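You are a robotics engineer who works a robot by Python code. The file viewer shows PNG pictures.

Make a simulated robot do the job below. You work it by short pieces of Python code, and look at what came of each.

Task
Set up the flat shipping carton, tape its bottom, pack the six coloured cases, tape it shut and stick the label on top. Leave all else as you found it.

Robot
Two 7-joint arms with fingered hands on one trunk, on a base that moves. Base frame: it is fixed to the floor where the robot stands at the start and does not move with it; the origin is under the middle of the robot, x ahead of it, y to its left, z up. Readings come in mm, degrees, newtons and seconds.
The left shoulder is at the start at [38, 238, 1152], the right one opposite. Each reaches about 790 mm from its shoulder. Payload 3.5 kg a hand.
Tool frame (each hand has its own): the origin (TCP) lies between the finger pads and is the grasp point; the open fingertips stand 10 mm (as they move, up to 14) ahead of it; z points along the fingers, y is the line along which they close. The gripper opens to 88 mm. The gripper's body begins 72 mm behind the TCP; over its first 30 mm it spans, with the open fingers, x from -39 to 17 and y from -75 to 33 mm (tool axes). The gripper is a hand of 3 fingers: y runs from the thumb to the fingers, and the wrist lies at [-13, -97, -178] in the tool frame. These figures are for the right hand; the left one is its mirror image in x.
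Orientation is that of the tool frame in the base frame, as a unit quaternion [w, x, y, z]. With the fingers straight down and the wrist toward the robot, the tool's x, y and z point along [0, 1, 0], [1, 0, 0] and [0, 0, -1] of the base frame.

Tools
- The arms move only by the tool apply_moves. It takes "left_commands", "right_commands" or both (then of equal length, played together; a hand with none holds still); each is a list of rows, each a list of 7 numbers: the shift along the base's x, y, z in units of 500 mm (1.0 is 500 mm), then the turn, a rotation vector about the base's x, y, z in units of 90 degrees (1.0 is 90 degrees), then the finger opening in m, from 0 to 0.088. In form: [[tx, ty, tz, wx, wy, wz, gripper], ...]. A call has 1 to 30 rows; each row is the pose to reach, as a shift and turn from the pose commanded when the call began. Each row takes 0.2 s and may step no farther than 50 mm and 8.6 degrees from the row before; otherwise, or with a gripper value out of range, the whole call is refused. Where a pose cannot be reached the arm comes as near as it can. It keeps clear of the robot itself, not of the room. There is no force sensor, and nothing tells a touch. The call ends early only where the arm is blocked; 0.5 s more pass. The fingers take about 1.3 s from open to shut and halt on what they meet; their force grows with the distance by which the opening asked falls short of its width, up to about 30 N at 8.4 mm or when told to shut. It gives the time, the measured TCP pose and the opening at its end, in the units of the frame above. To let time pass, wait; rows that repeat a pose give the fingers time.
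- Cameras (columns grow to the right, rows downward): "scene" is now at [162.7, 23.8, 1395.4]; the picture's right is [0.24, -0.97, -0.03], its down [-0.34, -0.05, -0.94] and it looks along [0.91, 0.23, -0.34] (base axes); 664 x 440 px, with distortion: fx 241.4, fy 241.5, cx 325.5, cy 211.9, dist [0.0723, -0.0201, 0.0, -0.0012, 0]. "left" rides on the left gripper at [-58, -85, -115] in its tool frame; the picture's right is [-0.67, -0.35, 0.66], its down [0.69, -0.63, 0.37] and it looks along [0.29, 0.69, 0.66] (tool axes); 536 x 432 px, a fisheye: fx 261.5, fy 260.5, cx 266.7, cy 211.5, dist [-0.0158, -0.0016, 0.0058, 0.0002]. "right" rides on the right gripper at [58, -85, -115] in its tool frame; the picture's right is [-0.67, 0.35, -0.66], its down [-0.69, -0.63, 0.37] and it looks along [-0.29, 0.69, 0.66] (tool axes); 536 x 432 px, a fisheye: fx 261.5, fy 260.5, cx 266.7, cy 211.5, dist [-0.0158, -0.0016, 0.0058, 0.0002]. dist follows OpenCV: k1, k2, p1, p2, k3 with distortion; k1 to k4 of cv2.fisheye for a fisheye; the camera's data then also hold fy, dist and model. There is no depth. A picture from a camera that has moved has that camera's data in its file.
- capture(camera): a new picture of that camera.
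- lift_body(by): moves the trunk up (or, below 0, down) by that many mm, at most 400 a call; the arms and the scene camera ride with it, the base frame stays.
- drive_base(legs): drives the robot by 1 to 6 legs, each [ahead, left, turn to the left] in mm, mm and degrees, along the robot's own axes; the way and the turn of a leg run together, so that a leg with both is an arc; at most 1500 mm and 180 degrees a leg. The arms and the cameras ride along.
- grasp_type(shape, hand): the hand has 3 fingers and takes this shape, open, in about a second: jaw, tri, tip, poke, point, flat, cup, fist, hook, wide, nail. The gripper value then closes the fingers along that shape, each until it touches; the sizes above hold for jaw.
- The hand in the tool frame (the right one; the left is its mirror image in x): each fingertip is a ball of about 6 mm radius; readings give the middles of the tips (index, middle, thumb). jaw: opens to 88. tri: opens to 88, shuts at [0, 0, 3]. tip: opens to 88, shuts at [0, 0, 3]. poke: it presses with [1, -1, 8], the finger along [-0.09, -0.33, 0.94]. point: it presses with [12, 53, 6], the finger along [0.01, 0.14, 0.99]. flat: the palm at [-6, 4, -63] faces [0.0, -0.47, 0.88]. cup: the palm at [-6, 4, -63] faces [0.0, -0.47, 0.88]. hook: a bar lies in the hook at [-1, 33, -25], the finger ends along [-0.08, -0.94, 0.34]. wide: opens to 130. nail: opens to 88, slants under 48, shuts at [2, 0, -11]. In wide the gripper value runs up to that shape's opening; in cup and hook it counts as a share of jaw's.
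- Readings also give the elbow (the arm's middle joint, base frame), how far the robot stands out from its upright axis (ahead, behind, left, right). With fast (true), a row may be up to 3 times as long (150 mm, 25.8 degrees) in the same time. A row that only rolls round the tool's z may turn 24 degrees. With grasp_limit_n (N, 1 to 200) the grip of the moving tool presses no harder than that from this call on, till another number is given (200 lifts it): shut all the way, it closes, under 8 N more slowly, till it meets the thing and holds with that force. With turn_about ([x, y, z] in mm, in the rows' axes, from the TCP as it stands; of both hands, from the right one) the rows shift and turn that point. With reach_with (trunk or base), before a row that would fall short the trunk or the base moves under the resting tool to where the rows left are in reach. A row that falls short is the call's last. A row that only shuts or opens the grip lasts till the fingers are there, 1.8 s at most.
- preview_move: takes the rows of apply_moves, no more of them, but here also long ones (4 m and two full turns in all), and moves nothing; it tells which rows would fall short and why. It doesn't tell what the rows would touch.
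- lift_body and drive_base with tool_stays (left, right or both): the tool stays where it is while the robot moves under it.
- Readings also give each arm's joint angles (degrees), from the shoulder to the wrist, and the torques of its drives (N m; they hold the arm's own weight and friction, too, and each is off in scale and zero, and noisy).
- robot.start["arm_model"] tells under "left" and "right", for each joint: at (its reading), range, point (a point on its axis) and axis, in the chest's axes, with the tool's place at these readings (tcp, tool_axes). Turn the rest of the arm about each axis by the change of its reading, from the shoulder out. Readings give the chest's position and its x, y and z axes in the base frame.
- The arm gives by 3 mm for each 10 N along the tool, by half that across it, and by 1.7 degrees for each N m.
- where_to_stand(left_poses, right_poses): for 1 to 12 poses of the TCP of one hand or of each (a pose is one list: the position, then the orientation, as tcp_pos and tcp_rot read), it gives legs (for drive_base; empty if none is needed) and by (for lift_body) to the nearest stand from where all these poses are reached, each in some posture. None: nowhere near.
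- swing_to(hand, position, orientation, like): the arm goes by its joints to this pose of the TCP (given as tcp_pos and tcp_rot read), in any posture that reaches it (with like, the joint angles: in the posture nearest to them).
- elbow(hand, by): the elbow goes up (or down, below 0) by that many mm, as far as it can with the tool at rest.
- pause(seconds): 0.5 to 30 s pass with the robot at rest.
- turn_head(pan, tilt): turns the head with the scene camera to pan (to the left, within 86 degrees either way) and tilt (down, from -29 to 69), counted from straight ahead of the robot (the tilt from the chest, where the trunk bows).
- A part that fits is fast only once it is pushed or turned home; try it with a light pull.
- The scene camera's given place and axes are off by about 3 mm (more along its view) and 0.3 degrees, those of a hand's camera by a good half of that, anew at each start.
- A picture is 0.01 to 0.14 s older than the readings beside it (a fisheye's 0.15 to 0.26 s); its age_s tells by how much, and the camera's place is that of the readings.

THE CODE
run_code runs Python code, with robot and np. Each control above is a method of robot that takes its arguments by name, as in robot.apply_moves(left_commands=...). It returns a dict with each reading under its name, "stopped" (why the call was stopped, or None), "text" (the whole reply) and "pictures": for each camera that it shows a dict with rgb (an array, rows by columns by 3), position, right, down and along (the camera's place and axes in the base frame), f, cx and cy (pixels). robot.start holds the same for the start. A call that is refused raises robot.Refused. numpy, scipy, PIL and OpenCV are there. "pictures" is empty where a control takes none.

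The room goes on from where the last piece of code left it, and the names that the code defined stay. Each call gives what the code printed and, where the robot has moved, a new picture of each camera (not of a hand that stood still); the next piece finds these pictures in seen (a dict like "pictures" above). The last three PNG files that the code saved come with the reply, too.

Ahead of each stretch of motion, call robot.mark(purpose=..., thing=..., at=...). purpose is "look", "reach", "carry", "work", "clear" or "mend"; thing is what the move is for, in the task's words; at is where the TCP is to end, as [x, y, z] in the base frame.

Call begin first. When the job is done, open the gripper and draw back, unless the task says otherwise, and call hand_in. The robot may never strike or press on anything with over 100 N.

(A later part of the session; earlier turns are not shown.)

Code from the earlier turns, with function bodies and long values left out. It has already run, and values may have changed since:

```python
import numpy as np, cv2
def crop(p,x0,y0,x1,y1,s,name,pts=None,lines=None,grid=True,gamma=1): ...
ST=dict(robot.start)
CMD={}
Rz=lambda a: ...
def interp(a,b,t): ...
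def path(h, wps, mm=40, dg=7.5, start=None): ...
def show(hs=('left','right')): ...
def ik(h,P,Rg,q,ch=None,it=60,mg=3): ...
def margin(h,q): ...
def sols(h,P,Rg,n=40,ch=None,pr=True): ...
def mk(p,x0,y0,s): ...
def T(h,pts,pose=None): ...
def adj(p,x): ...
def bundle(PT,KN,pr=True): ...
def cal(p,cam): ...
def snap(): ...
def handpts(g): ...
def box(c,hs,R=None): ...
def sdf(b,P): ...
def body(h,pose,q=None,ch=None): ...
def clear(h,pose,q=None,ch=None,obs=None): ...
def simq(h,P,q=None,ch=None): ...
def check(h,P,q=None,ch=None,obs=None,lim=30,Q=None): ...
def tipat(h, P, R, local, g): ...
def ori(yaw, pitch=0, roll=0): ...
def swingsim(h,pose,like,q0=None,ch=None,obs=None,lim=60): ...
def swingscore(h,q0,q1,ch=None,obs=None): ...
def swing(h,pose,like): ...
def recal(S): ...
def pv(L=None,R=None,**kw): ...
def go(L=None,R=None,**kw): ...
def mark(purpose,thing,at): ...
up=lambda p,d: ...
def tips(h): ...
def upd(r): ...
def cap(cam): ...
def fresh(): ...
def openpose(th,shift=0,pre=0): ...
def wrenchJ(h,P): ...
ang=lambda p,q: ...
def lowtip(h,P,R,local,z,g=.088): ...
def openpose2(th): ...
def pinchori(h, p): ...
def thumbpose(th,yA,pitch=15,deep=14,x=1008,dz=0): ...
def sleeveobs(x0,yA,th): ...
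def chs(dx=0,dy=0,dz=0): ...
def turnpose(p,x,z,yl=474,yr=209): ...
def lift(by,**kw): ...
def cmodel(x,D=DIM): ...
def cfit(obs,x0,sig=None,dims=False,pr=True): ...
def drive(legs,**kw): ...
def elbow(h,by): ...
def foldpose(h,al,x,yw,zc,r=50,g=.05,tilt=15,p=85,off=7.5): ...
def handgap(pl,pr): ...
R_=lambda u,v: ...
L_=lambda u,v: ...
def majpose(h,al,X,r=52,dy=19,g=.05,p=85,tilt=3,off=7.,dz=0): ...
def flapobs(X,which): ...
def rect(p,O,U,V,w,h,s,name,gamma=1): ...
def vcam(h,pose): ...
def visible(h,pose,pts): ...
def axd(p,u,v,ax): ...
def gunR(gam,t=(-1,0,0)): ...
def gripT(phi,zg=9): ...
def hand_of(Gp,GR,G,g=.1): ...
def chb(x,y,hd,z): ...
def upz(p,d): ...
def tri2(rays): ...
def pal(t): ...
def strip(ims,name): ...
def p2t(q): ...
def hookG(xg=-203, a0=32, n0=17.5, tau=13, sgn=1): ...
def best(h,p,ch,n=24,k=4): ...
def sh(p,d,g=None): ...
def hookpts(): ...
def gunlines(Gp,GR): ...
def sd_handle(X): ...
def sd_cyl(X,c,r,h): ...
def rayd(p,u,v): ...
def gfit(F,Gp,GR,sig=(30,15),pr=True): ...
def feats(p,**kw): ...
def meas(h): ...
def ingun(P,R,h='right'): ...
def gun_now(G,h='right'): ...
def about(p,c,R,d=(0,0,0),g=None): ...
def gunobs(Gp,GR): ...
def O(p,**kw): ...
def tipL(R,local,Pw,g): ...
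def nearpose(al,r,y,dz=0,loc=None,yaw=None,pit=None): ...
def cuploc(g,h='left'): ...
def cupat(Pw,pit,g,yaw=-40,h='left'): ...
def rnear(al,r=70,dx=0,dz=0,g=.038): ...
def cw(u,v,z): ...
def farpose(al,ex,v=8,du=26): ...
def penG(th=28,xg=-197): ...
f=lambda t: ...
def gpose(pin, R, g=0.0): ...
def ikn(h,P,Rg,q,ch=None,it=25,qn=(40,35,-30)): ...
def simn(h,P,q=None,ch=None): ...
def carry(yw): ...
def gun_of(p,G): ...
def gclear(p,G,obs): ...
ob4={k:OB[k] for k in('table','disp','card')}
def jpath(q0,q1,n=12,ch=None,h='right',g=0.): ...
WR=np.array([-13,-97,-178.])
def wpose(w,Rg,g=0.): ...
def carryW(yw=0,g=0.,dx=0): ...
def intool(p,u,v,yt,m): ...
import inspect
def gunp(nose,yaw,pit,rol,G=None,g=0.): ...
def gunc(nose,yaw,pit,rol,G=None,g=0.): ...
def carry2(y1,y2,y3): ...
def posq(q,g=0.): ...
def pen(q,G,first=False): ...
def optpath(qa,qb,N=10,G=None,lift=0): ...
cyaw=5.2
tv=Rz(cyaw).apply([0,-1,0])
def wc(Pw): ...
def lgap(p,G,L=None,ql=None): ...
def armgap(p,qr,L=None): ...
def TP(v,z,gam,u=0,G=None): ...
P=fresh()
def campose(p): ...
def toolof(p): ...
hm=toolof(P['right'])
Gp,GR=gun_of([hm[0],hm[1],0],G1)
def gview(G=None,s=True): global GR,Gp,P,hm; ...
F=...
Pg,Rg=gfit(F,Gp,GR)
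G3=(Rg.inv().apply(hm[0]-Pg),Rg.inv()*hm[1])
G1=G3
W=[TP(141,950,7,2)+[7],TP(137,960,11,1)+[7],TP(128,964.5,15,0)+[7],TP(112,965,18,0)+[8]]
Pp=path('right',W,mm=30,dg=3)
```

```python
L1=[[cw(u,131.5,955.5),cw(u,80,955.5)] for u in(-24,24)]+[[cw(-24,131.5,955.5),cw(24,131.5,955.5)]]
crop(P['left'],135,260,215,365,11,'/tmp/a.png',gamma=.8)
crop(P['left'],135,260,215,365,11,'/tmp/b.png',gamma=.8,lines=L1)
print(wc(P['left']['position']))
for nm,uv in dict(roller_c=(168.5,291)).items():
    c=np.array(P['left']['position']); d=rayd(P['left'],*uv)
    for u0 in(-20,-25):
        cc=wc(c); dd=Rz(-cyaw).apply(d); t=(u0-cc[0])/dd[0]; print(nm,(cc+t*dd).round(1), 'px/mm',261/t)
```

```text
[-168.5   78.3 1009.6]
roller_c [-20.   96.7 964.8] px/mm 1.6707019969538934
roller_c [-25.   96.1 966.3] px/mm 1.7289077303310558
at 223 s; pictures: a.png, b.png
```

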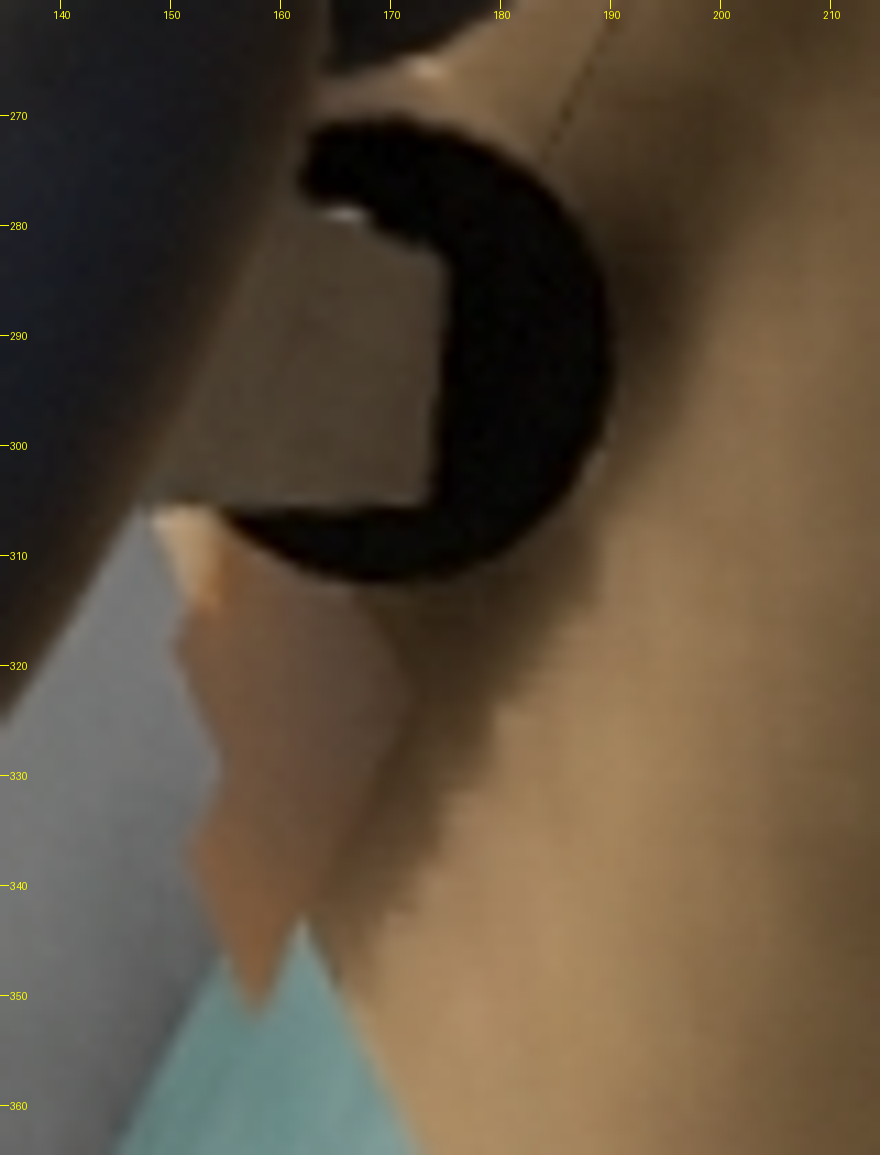

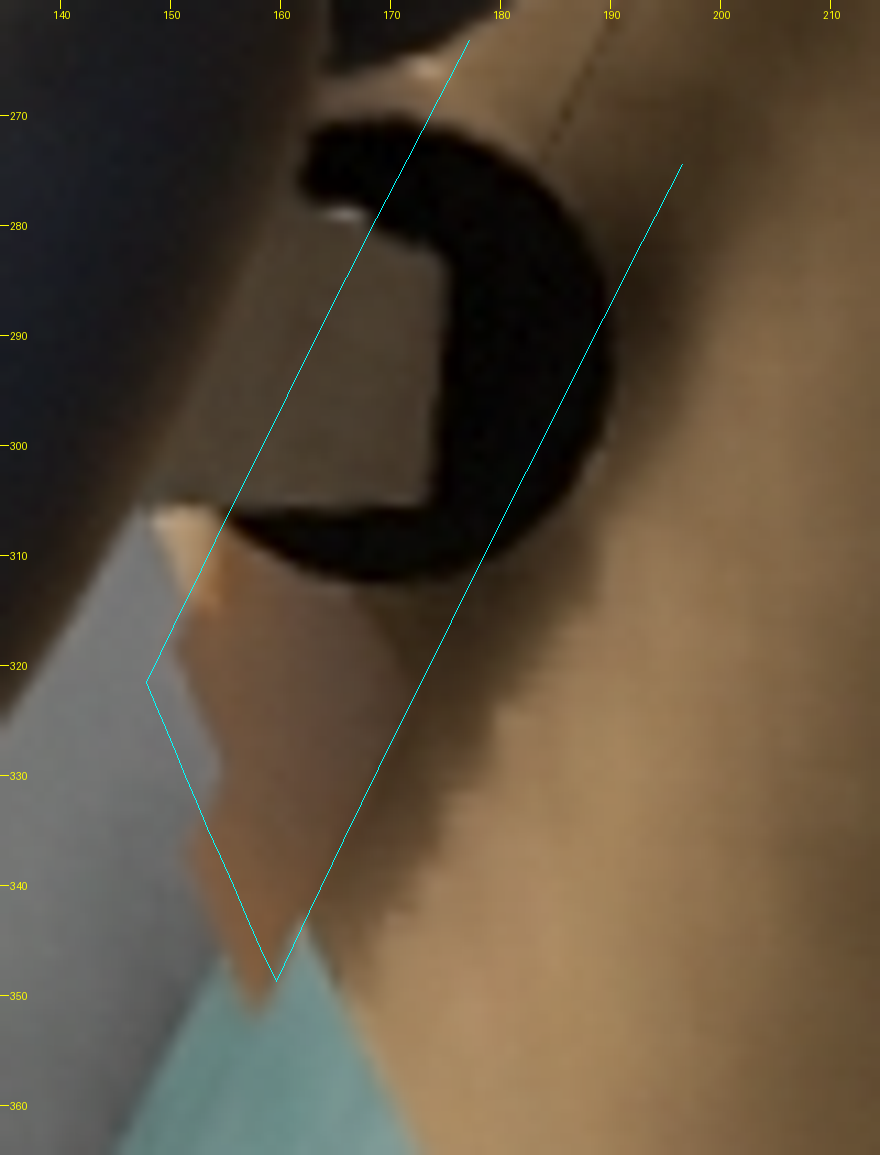

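```python
for gam,v in((13,96),(22,98),(28,98),(32,98)): print(gam,lgap(TP(v,966,gam,3),G1))
L0=CMD['left']; eu=Rz(cyaw).apply([1,0,0]); ev=Rz(cyaw).apply([0,1,0])
print(wc(tips('left')).round(1))
for du,dv in((-68,-10),(-70,0),(-72,20)):
    Lb=sh(L0,eu*du+ev*dv); print(du,dv,(wc(tips('left'))+[du,dv,0]).round().tolist(),[lgap(TP(v,966,g,1),G1,Lb)[:2] for v,g in((90,30),(60,30),(30,32),(0,34),(-40,38))])
```

```text
13 (11, 'palm', [0.0, 0.0, -24.0])
22 (10, 'palm', [-50.0, 20.0, 0.0])
28 (7, 'palm', [-50.0, 20.0, 0.0])
32 (5, 'palm', [-50.0, 20.0, 0.0])
[[ -0.7  -2.7 958.7]
 [ 22.1   8.2 957.3]
 [-51.1   2.4 960.6]]
-68 -10 [[-69.0, -13.0, 959.0], [-46.0, -2.0, 957.0], [-119.0, -8.0, 961.0]] [(47, 'fore'), (41, 'mid'), (32, 'mid'), (38, 'mid'), (62, 'index')]
-70 0 [[-71.0, -3.0, 959.0], [-48.0, 8.0, 957.0], [-121.0, 2.0, 961.0]] [(47, 'fore'), (38, 'mid'), (34, 'mid'), (45, 'mid'), (70, 'index')]
-72 20 [[-73.0, 17.0, 959.0], [-50.0, 28.0, 957.0], [-123.0, 22.0, 961.0]] [(44, 'mid'), (36, 'mid'), (42, 'mid'), (60, 'mid'), (86, 'index')]
at 223 s; pictures: none, as the robot has not moved
```

```python
r=go(R=path('right',[TP(99,964,26,0)+[6]],dg=3))
Lb=sh(L0,eu*-64+[0,0,2.])
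mark('work','carton flaps',Lb[0])
r=go(L=path('left',[upz(L0,14)+[8],upz(Lb,12)+[25],Lb+[6]]))
show(['right']); print(ST['right_fingertips'],wc(tips('left')).round(1))
gview(); crop(P['left'],60,20,420,432,3,'/tmp/c.png',gamma=.7)
```

```text
right pos [1023.   379.9 1164.4] err [-1.2 -4.1  1.1] [ 0.1 -0.1  0. ] w 21.5 q [ 69.3  43.  -45.2 103.5  85.2 -50.9  82.3] elbow [ 835.1  -32.2 1156.8]
base [516.6, 332.4, 0.1] chest [511.1, 333.8, 1210.3] t 225.0
left pos [918.5 377.4 921.8] err [0.2 1.  2. ] [-0.  -0.4  0. ] w 43.7 q [ 18.4  23.2 -35.2 128.6  38.2 -86.1  45. ] elbow [653.8 669.1 939.8]
base [516.6, 332.4, 0.1] chest [513.2, 334.5, 1210.6] t 226.9
right pos [1024.6  381.  1165.3] err [ 0.4 -3.   2. ] [0.3 0.  0.2] w 21.5 q [ 69.2  43.  -45.2 103.3  85.5 -50.8  82. ] elbow [ 841.   -35.2 1159. ]
base [516.6, 332.4, 0.1] chest [513.2, 334.5, 1210.6] t 226.9
[[3.8, 11.6, 1.6], [-8.3, 19.1, 3.0], [0.7, -20.6, 2.1]] [[ -64.1   -2.3  958.7]
 [ -41.     9.1  957.2]
 [-116.6    1.8  959. ]]
roller by hand pose [ -0.4  96.6 967.1]
at 227 s; pictures: scene, right, left, a.png, b.png, c.png
```

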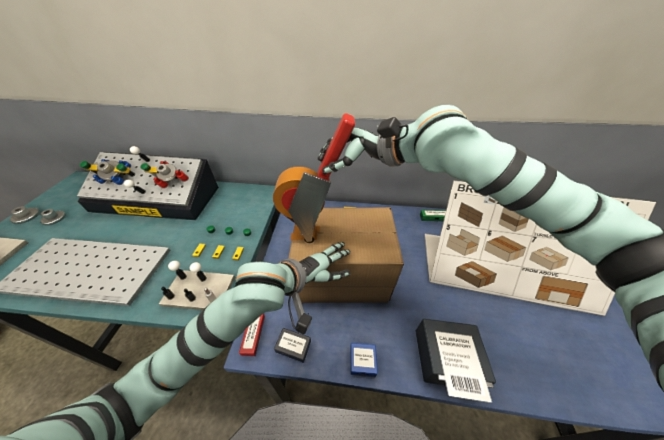

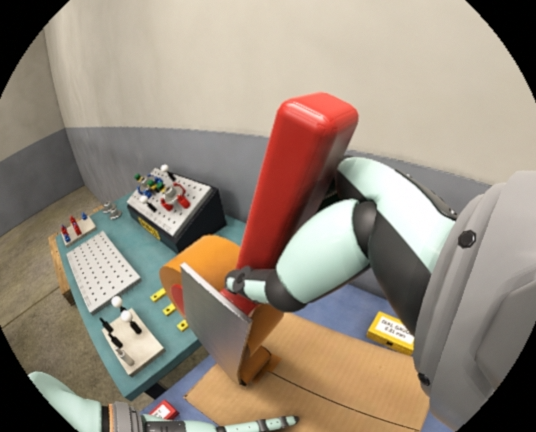

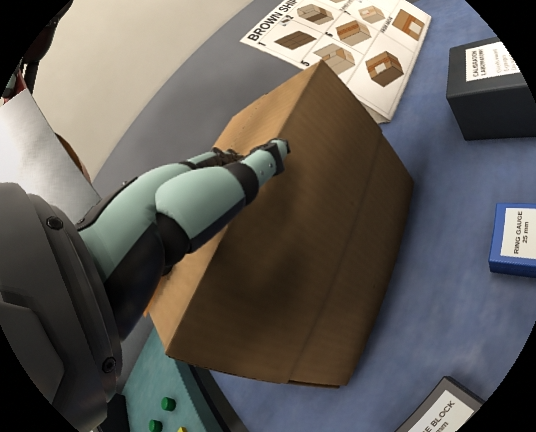

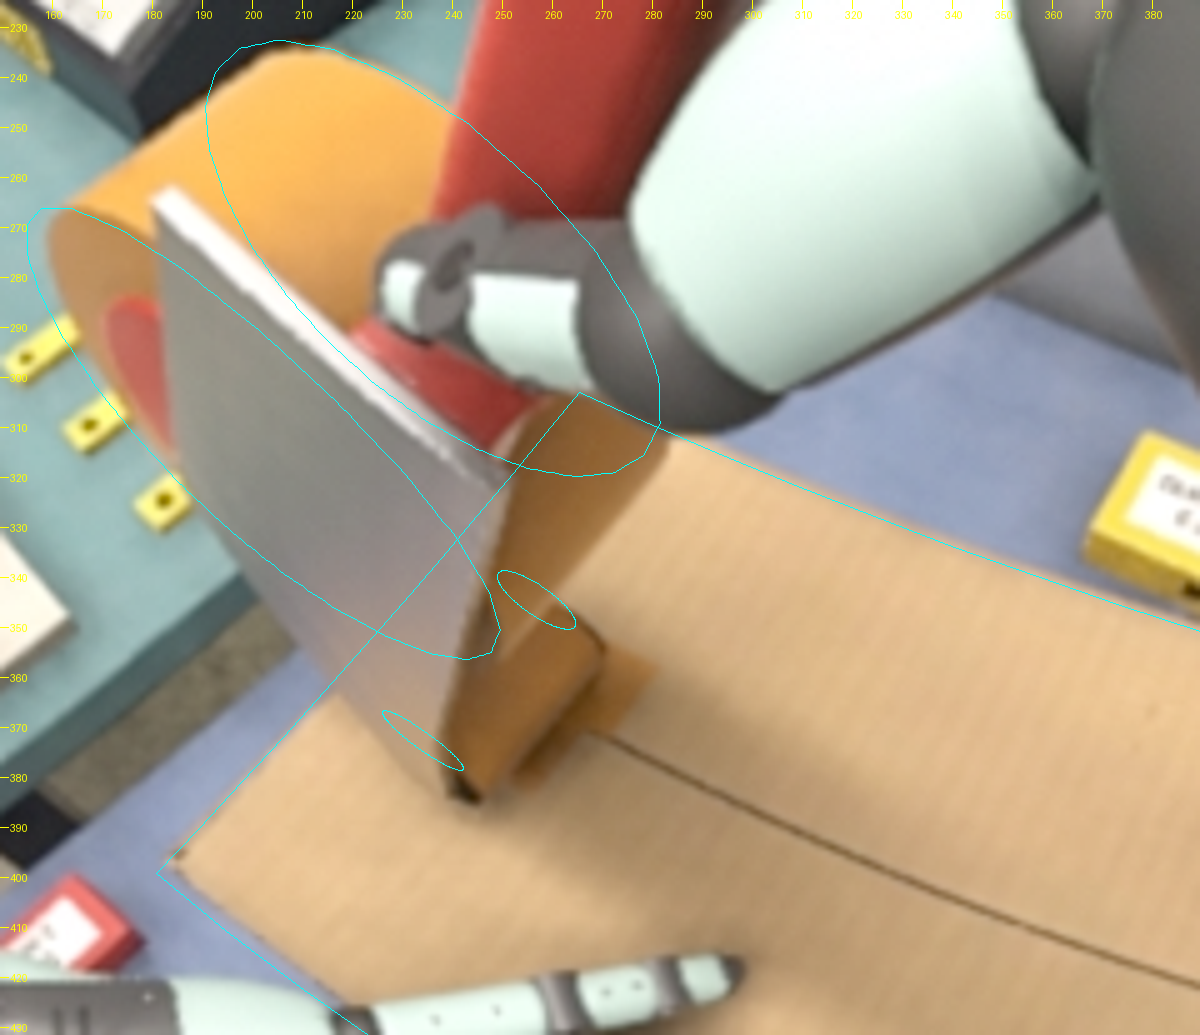

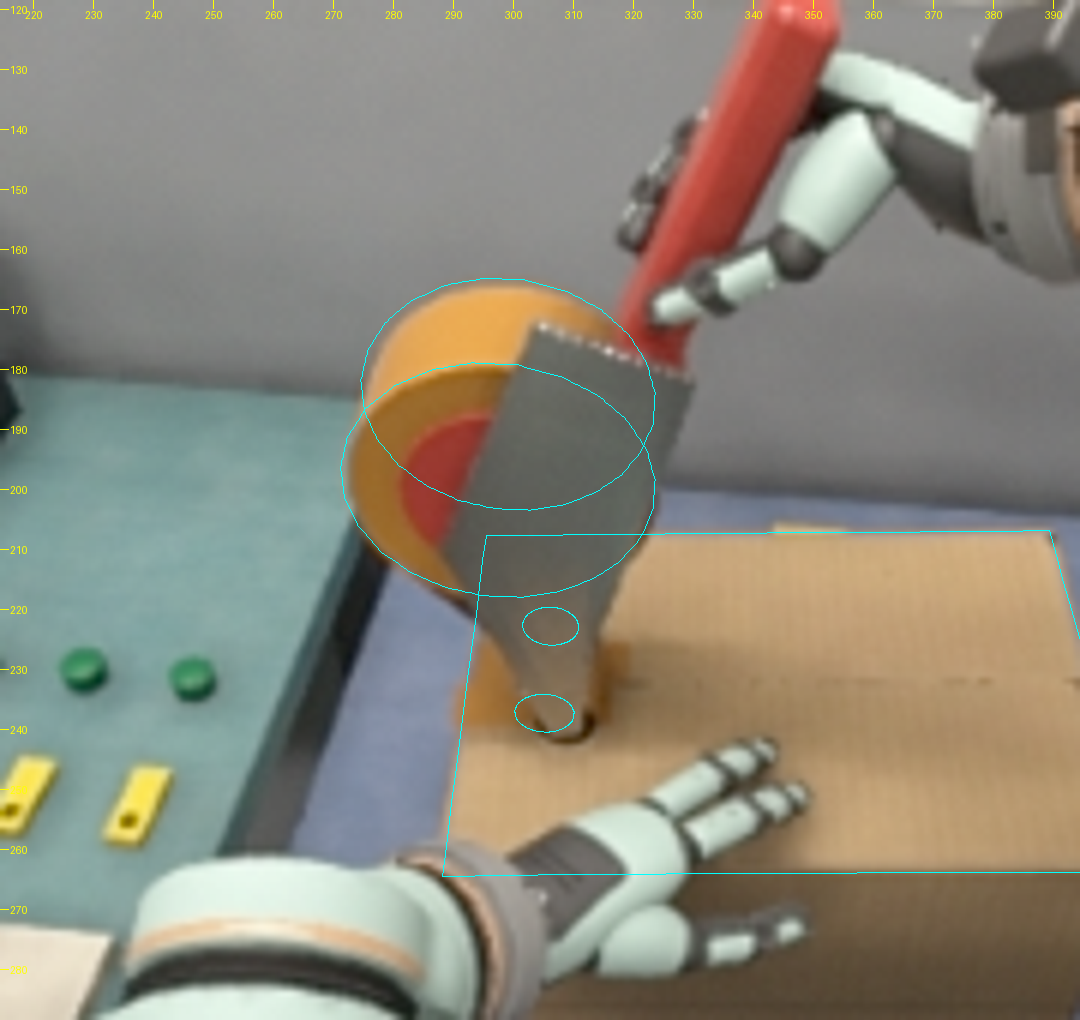

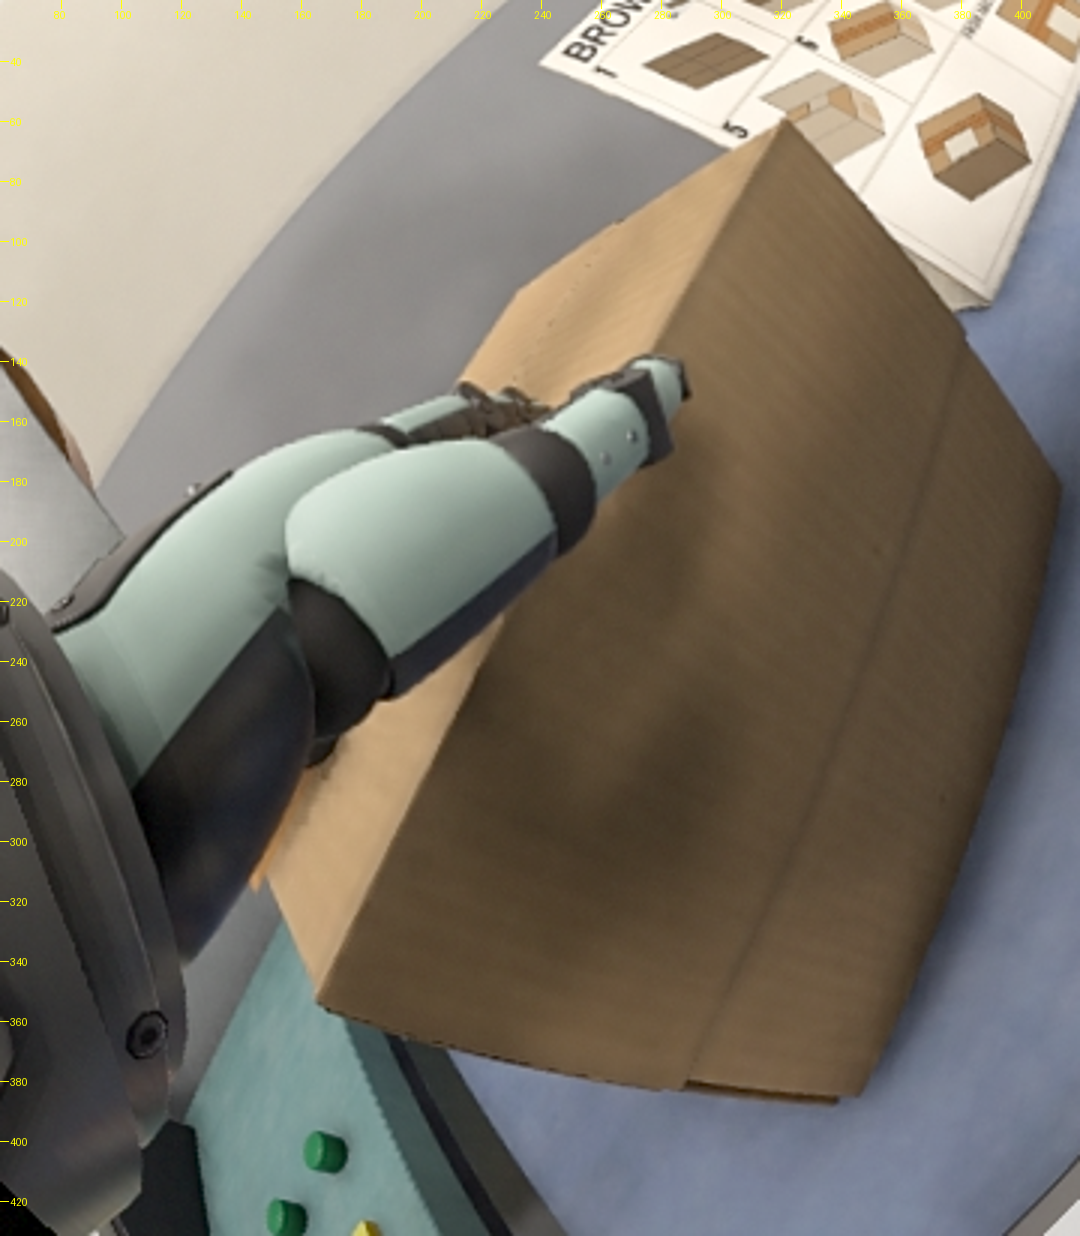

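```python
W=[TP(60,964,29,1)+[10],TP(0,964.5,34,1)+[12],TP(-40,965,37,1)+[12]]
Pp=path('right',W,dg=3); mark('work','tape on the carton bottom',Pp[-1][0])
r=go(R=Pp); show(['left']); print(ST['right_fingertips'])
gview()
```

```text
right pos [1039.4  206.2 1151.4] err [-1.8 -2.4  0. ] [ 0.7  0.1 -0.1] w 21.0 q [ 45.5  56.5 -24.1  99.5 123.4 -50.   41.8] elbow [ 746.5 -125.2 1109.2]
base [516.6, 332.4, 0.1] chest [511.2, 333.4, 1211.3] t 230.8
left pos [918.4 376.7 923.2] err [0.1 0.3 3.4] [-0.2 -0.8 -0.1] w 43.7 q [ 18.4  23.2 -35.2 128.7  37.9 -85.7  44.9] elbow [652.6 670.3 939.8]
base [516.6, 332.4, 0.1] chest [511.2, 333.4, 1211.3] t 230.8
[[5.6, 11.6, 2.3], [-11.0, 19.0, 3.1], [0.2, -19.9, 2.1]]
roller by hand pose [  1.5 -41.1 968.9]
at 231 s; pictures: scene, right, a.png, b.png
```

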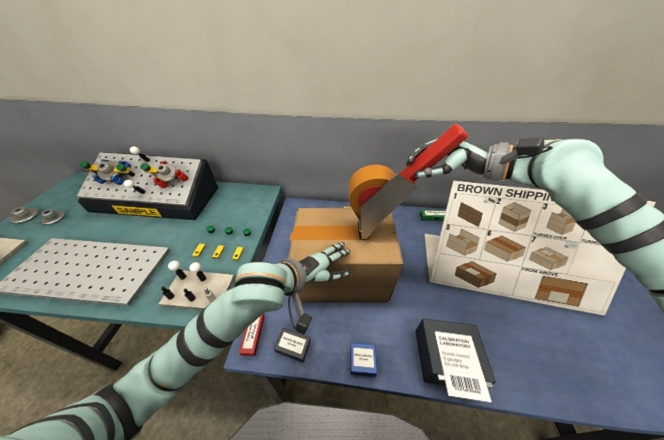

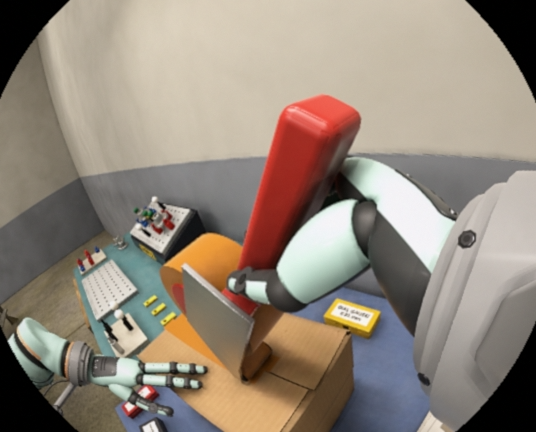

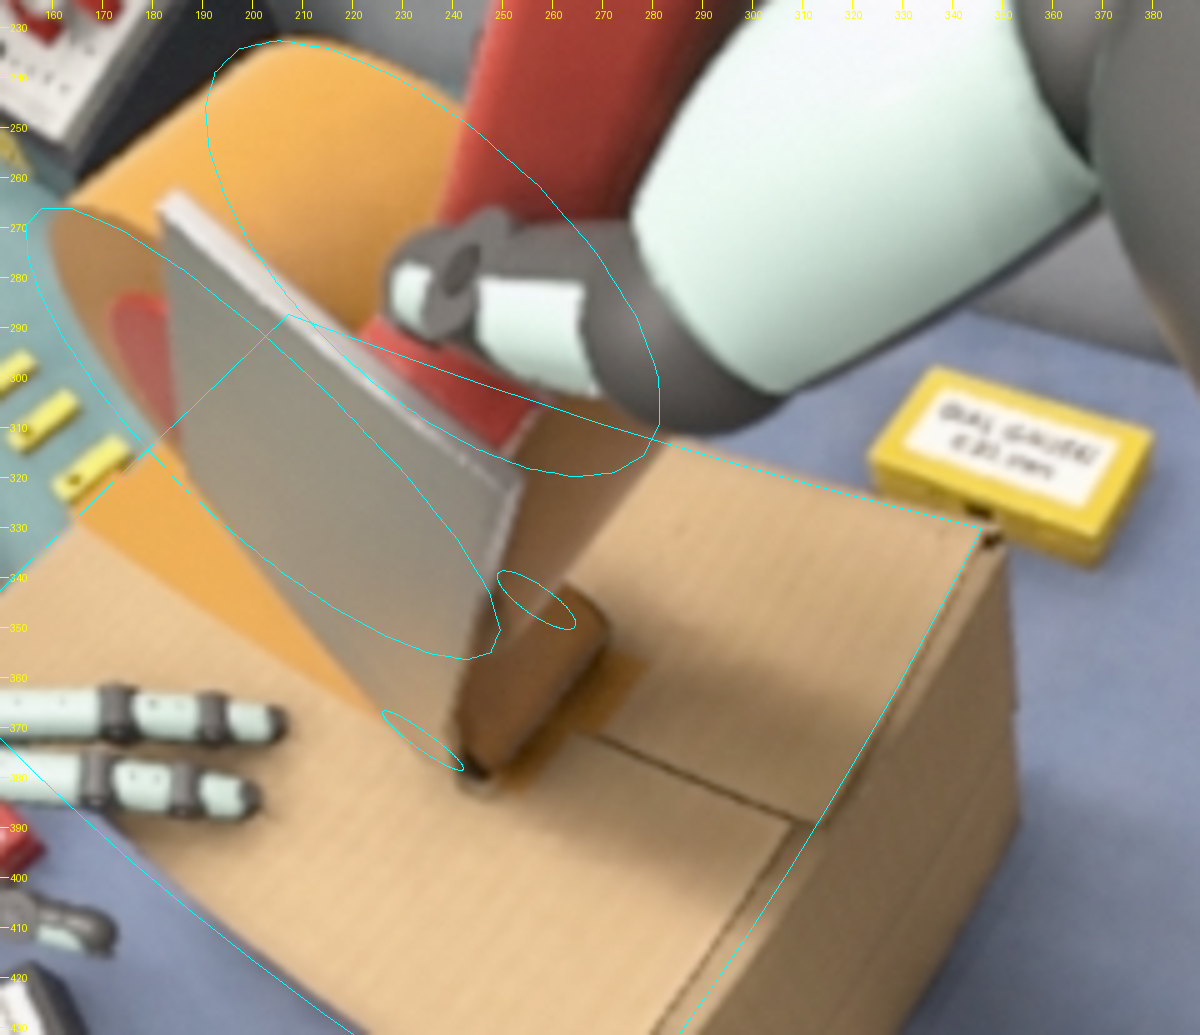

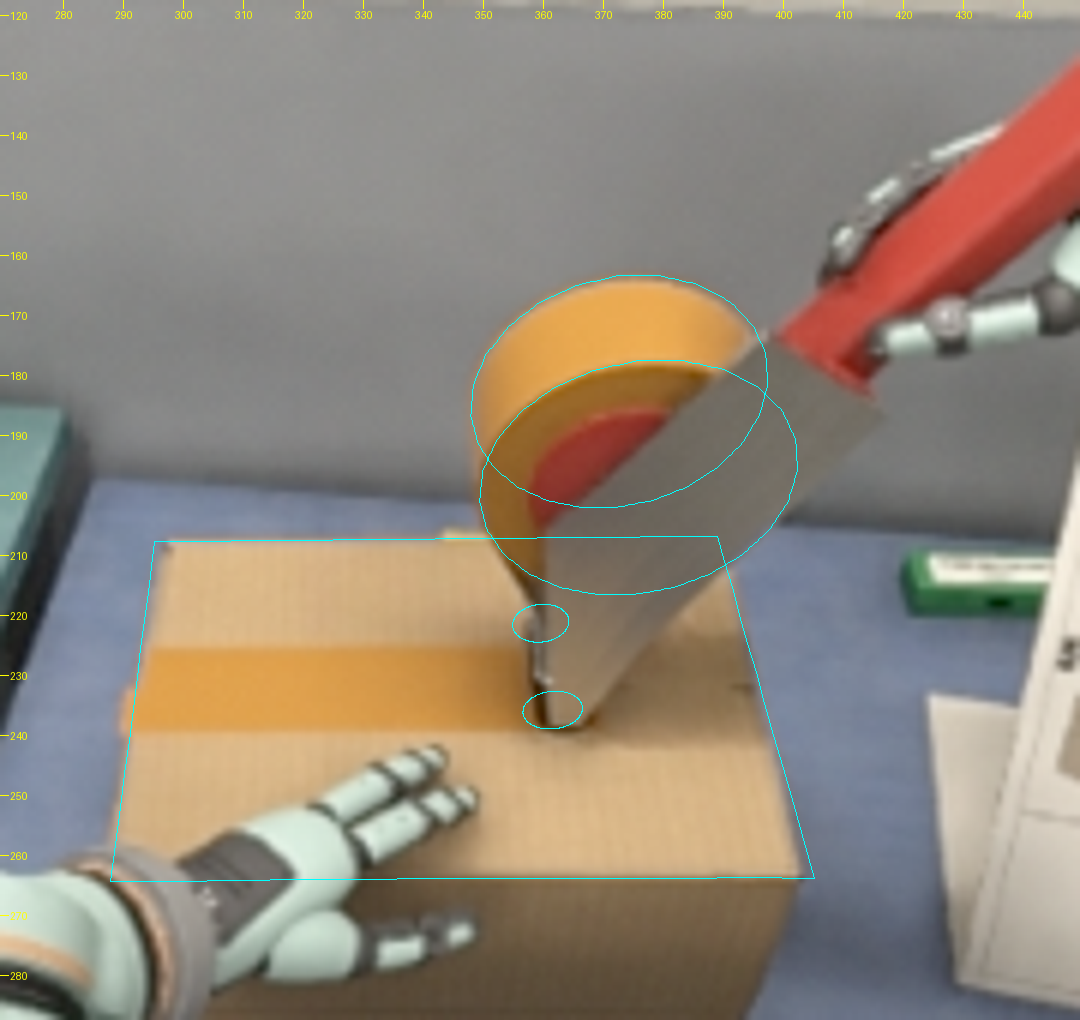

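```python
def Gmix(a,b,t):
    pa=[a[0],a[1],0]; pb=[b[0],b[1],0]; m=interp(pa,pb,t); return (m[0],m[1])
W=[TP(-85,966,44,0)+[12],TP(-122,967,51,0)+[10]]
W2=[TP(-131,965,53,0)+[6],TP(-137,956,55,0)+[6],TP(-137,945,56,0)+[6]]
W3=[TP(-137,900,56,0)+[8]]
Pp=path('right',W+W2+W3,dg=3); print(pv(R=Pp)); check('right',Pp,obs=ob4,lim=80,Q=simn('right',Pp)[0])
r=go(R=path('right',W+W2[:1],dg=3)); show(['left']); print(ST['right_fingertips'])
gview()
```

```text
every row is in reach
right fingertips at the last pose, as now bent (base frame): [[1064.0, 60.0, 1055.0], [1074.0, 61.0, 1041.0], [1034.0, 53.0, 1043.0]]
  clear: {'card': (53, 'palm', 26)}
right pos [1053.4   68.4 1118.3] err [ 0.6 -1.7 -2.3] [-0.   0.2  0.2] w 21.4 q [ 33.2  47.4  -1.1  77.1 148.9 -77.5  26.8] elbow [ 713.6 -112.9 1051.4]
base [516.6, 332.4, 0.1] chest [513.1, 331.9, 1211.2] t 234.3
left pos [919.4 375.  922.9] err [ 1.1 -1.4  3.1] [-0.3 -0.9 -0.1] w 43.2 q [ 18.3  23.3 -35.1 128.9  37.7 -85.6  44.9] elbow [652.6 670.3 939.8]
base [516.6, 332.4, 0.1] chest [513.1, 331.9, 1211.2] t 234.3
[[6.2, 12.7, 3.0], [-10.9, 18.5, 2.3], [-1.4, -19.9, 1.4]]
roller by hand pose [  -0.1 -135.2  964.1]
at 234 s; pictures: scene, right, a.png, b.png
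```

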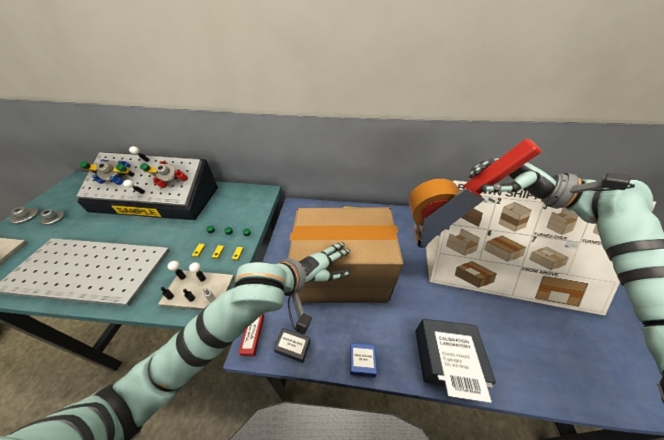

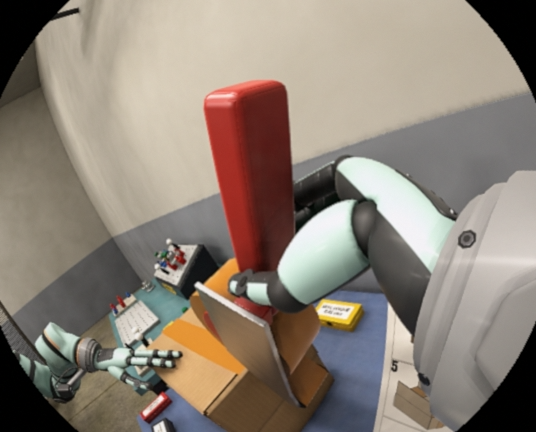

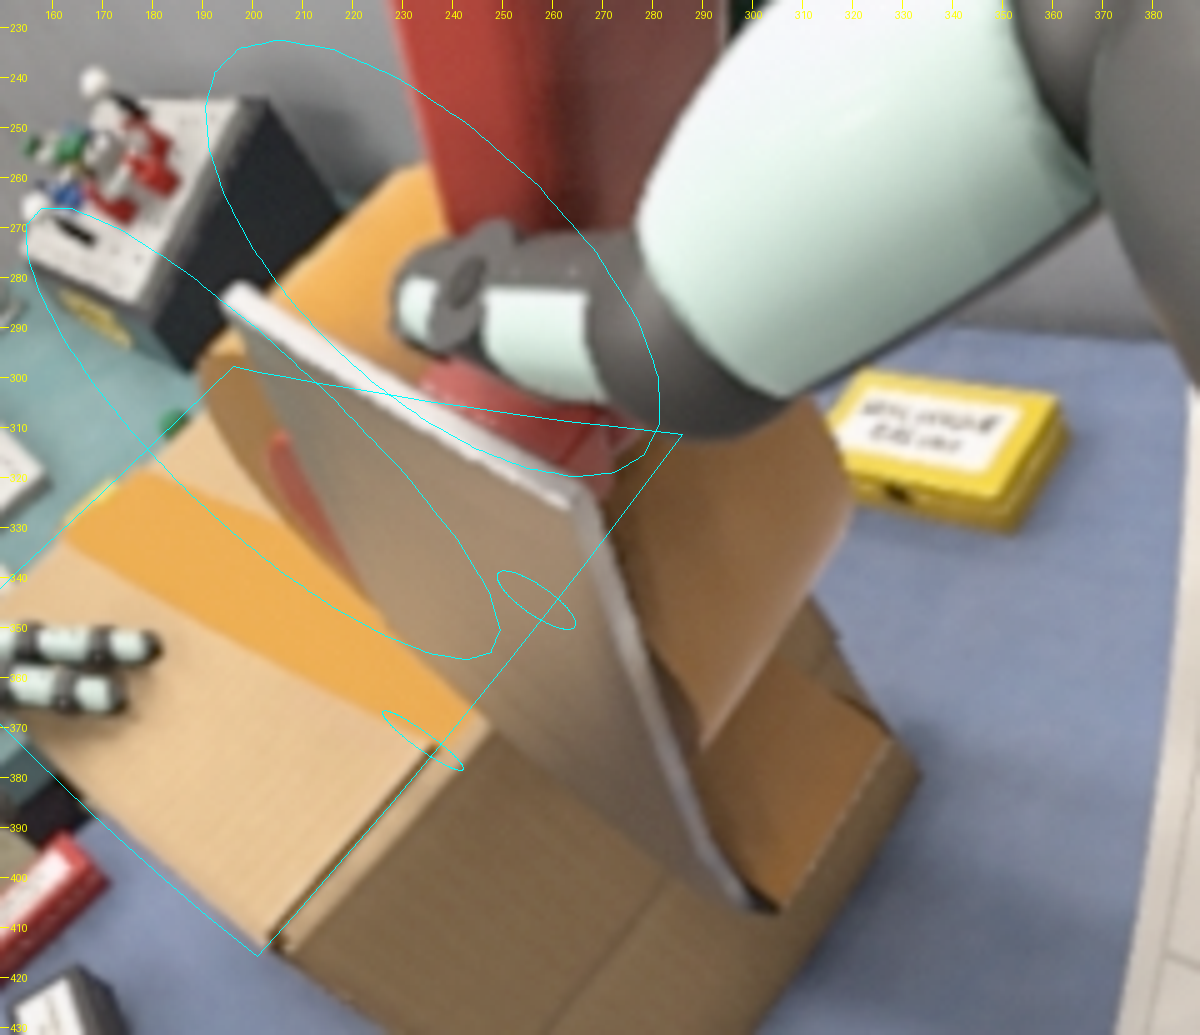

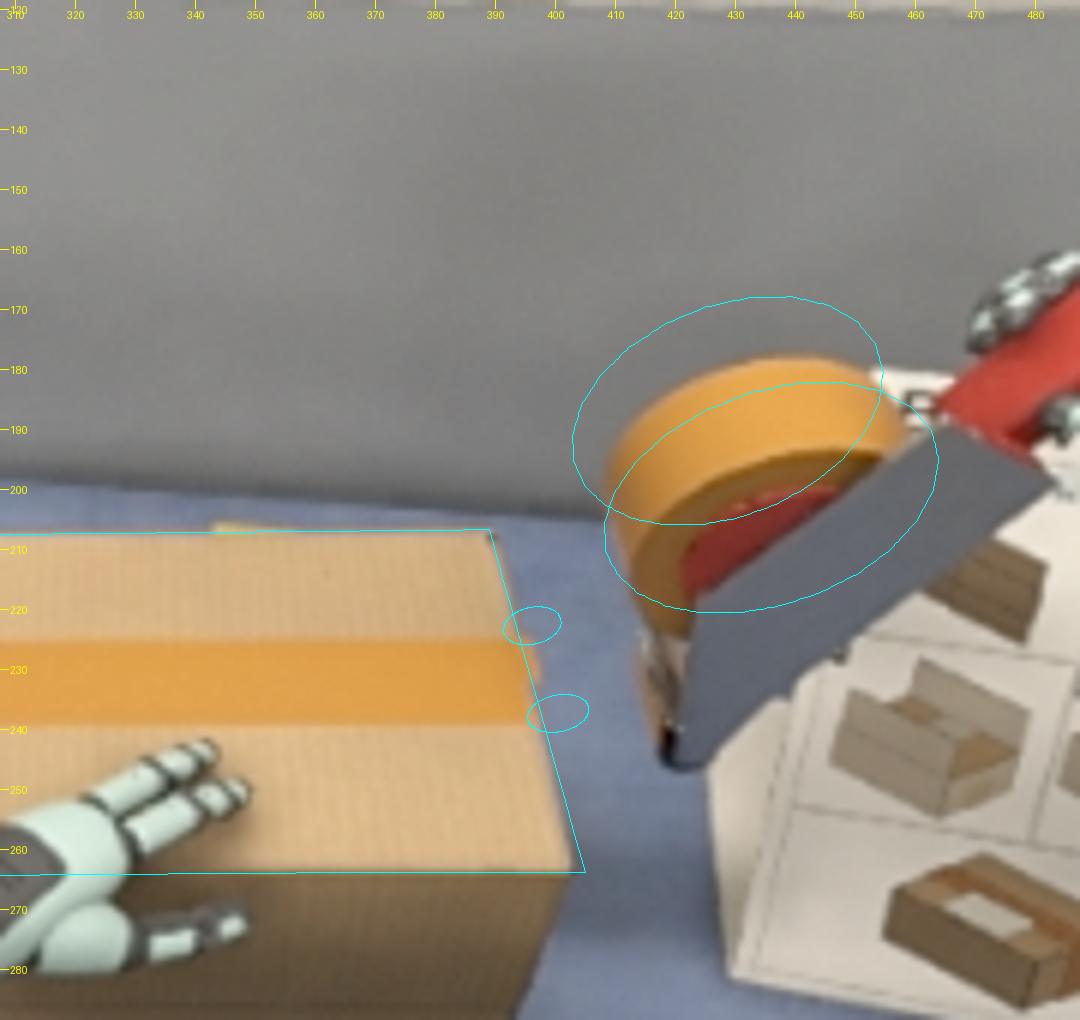

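```python
crop(P['scene'],380,195,450,260,14,'/tmp/a.png',gamma=.7)
crop(P['right'],215,340,345,432,9,'/tmp/b.png',gamma=.6)
crop(P['left'],0,0,536,432,2,'/tmp/c.png',gamma=.7)
```

```text
at 234 s; pictures: a.png, b.png, c.png
```

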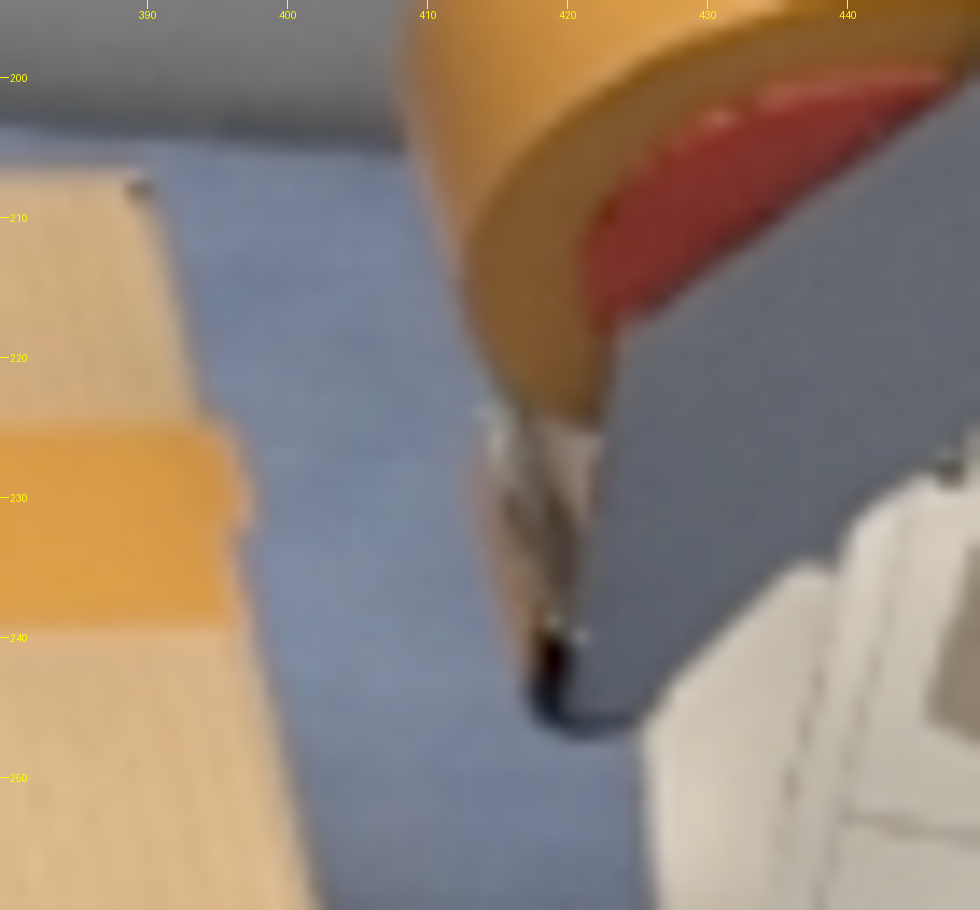

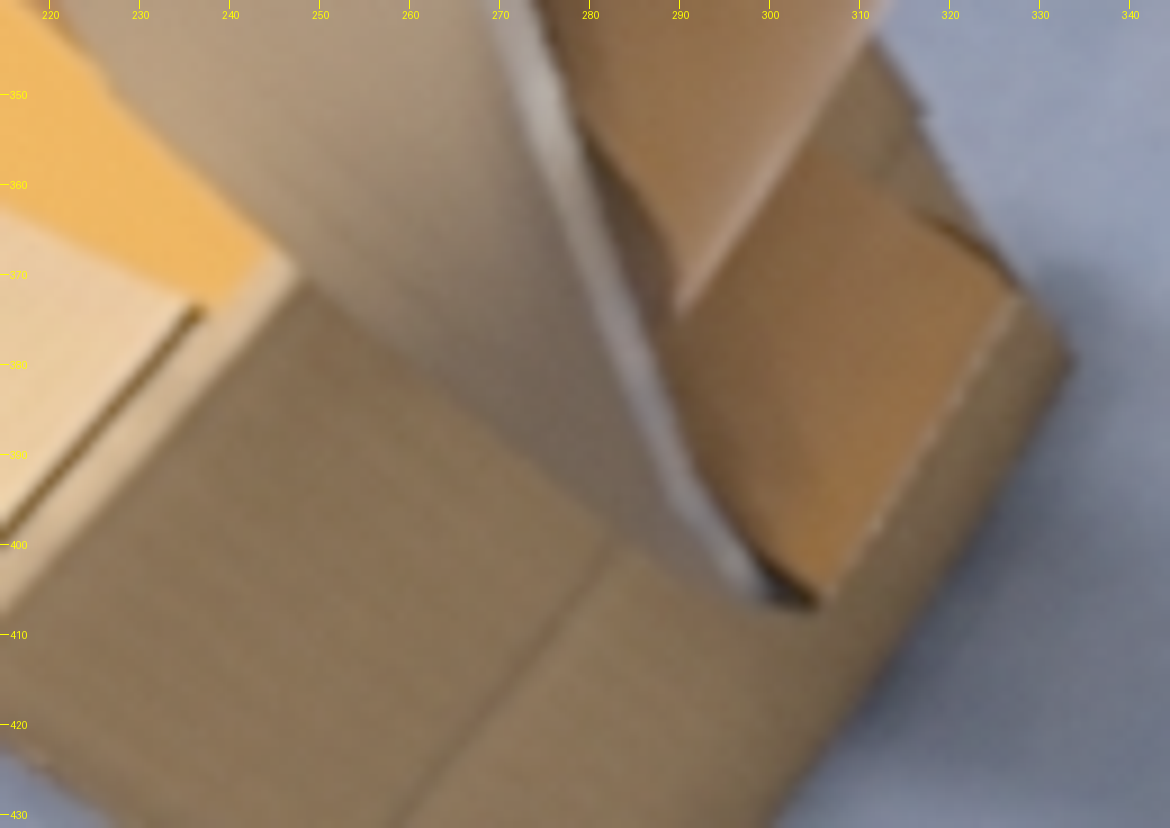

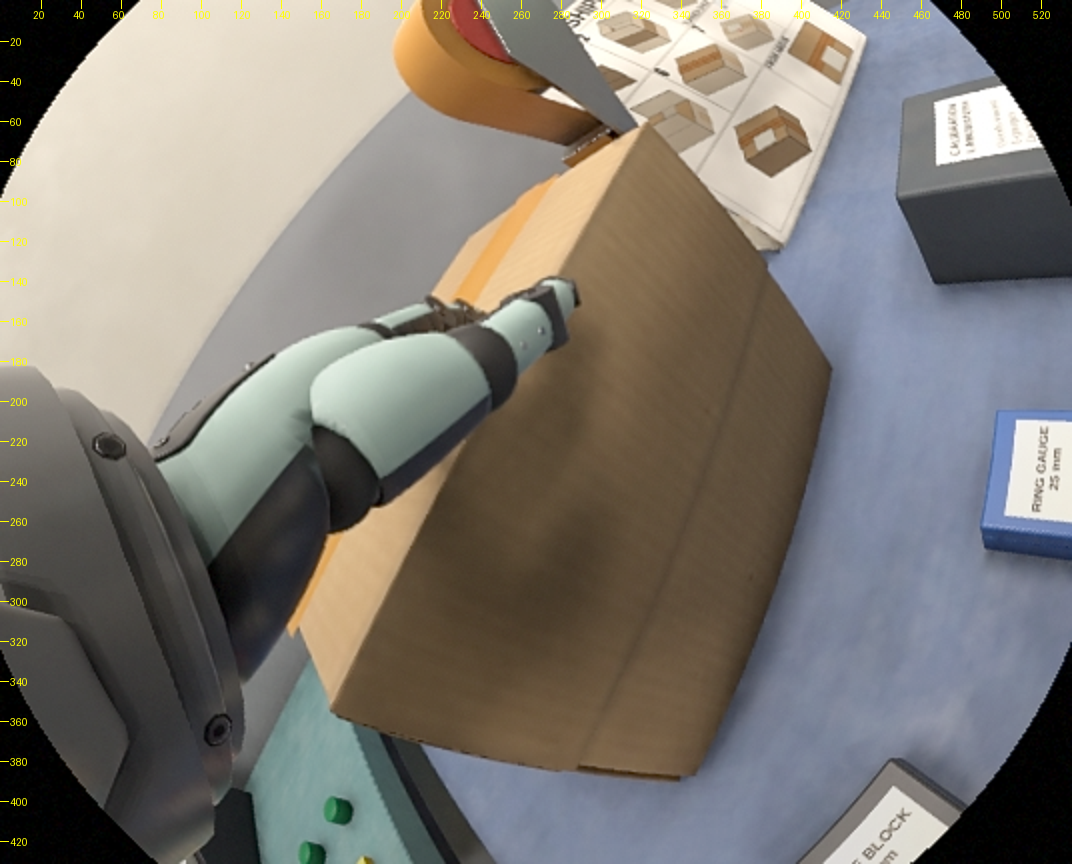

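```python
def TM(v,z,gam,u=0,G=None): return hand_of(cw(u,v,z),gunR(gam,-tv),G or G3,0.)
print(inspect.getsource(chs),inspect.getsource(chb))
for a in((-143,905,0),(-135,960,10),(-70,965,25)):
    print(a, (TM(*a)[0]+TM(*a)[1].apply(WR)).round()); best('right',TM(*a),None,n=40,k=5)
def plist(p): q=p[1].as_quat(); return [float(x) for x in p[0]]+[float(q[3]),float(q[0]),float(q[1]),float(q[2])]
r=robot.where_to_stand(right_poses=[plist(TM(*a)) for a in((-143,905,0),(-135,960,10),(-70,965,25))]); print(r['text'])
```

```text
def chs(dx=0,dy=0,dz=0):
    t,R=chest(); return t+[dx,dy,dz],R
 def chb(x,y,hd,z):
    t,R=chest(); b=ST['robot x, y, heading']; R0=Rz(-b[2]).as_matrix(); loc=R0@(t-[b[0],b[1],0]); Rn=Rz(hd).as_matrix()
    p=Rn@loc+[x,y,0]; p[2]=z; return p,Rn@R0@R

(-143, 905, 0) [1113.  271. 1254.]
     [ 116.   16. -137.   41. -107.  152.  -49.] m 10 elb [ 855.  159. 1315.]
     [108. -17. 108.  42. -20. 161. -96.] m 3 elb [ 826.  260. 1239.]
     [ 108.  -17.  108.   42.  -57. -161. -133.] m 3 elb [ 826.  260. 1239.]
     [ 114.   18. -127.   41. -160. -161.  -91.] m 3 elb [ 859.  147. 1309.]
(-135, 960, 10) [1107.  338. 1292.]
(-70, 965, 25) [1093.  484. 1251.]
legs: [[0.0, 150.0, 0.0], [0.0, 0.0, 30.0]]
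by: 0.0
at 234 s; pictures: scene
```

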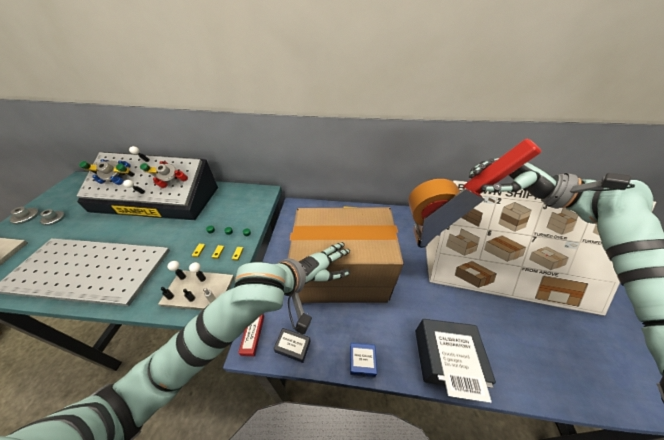

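```python
print(robot.start['text'][:1500])
poses=[TM(-141,905,-15),TM(-139,955,0),TM(-95,965,10)]
def scan(ch,n=14):
    out=[]
    for q in sols('right',poses[2][0],poses[2][1],n=n,ch=ch,pr=False):
        Q,E=simn('right',poses[::-1],q,ch)
        if E.max()<5e-3: out.append((round(min(margin('right',x) for x in Q)),Q[0].round().astype(int).tolist()))
    return sorted(out,reverse=True)[:2]
for b in((516,332,0),(545,332,0),(530,420,0),(500,450,15)):
    for z in(1211,1290,1370):
        print(b,z,scan(chb(*b,z)))
```

```text
clock: 0.0
left_tcp_pos: [423.8, 333.3, 892.4]
left_tcp_rot: [0.0, 0.707, 0.707, -0.001]
left_width: 88.2
left_shape: jaw
left_fingertips: [[-5.4, 48.7, 2.1], [9.4, 51.2, 3.0], [-1.1, -50.5, 1.2]]
left_joint angles: [-47.7, 131.8, 25.8, 126.6, 43.0, -36.4, 109.8]
left_joint torques: [6.75, 2.27, 3.53, -1.12, -0.2, -0.09, 0.05]
left_elbow: [177.3, 475.3, 1283.3]
right_tcp_pos: [404.3, -13.7, 985.5]
right_tcp_rot: [0.0, 0.706, 0.708, 0.0]
right_width: 87.5
right_shape: jaw
right_fingertips: [[5.3, 49.3, 1.9], [-8.6, 50.6, 3.0], [-0.2, -49.2, 0.7]]
right_joint angles: [118.9, 41.1, -97.6, 128.3, -142.3, 92.0, -89.0]
right_joint torques: [13.58, 2.85, 4.78, -0.75, -0.19, -0.01, 0.05]
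right_elbow: [342.5, -283.9, 1292.9]
trunk travel left (down, up): [-225.0, 230.0]
robot x, y, heading: [0.1, -3.0, -0.0]
stands out: [489.0, 252.0, 553.0, 354.0]
chest position: [14.9, 1.7, 1147.5]
chest axes: [[0.9898, -0.0002, -0.1425], [0.0, 1.0, -0.0012], [0.1425, 0.0011, 0.9898]]
head pan, tilt: [13.8, 12.0]
(516, 332, 0) 1211 []
(516, 332, 0) 1290 []
(516, 332, 0) 1370 []
(545, 332, 0) 1211 []
(545, 332, 0) 1290 []
(545, 332, 0) 1370 [(2, [105, -5, -143, 27, -112, 162, -47])]
(530, 420, 0) 1211 []
(530, 420, 0) 1290 [(6, [119, 14, -141, 51, -102, 146, -35]), (3, [118, -20, 138, 51, -25, 134, -63])]
(530, 420, 0) 1370 [(10, [103, 16, -120, 47, -129, 154, -33]), (2, [107, -21, 135, 47, -17, 128, -53])]
(500, 450, 15) 1211 [(10, [125, -5, 137, 69, -28, 122, -64]), (8, [94, -13, 76, 70, -17, 156, -118])]
(500, 450, 15) 1290 [(7, [82, -16, 69, 72, -6, 157, -113])]
(500, 450, 15) 1370 [(14, [98, 45, -114, 68, -133, 150, -20]), (7, [71, -16, 63, 68, 5, 157, -105])]
at 234 s; pictures: none, as the robot has not moved
```

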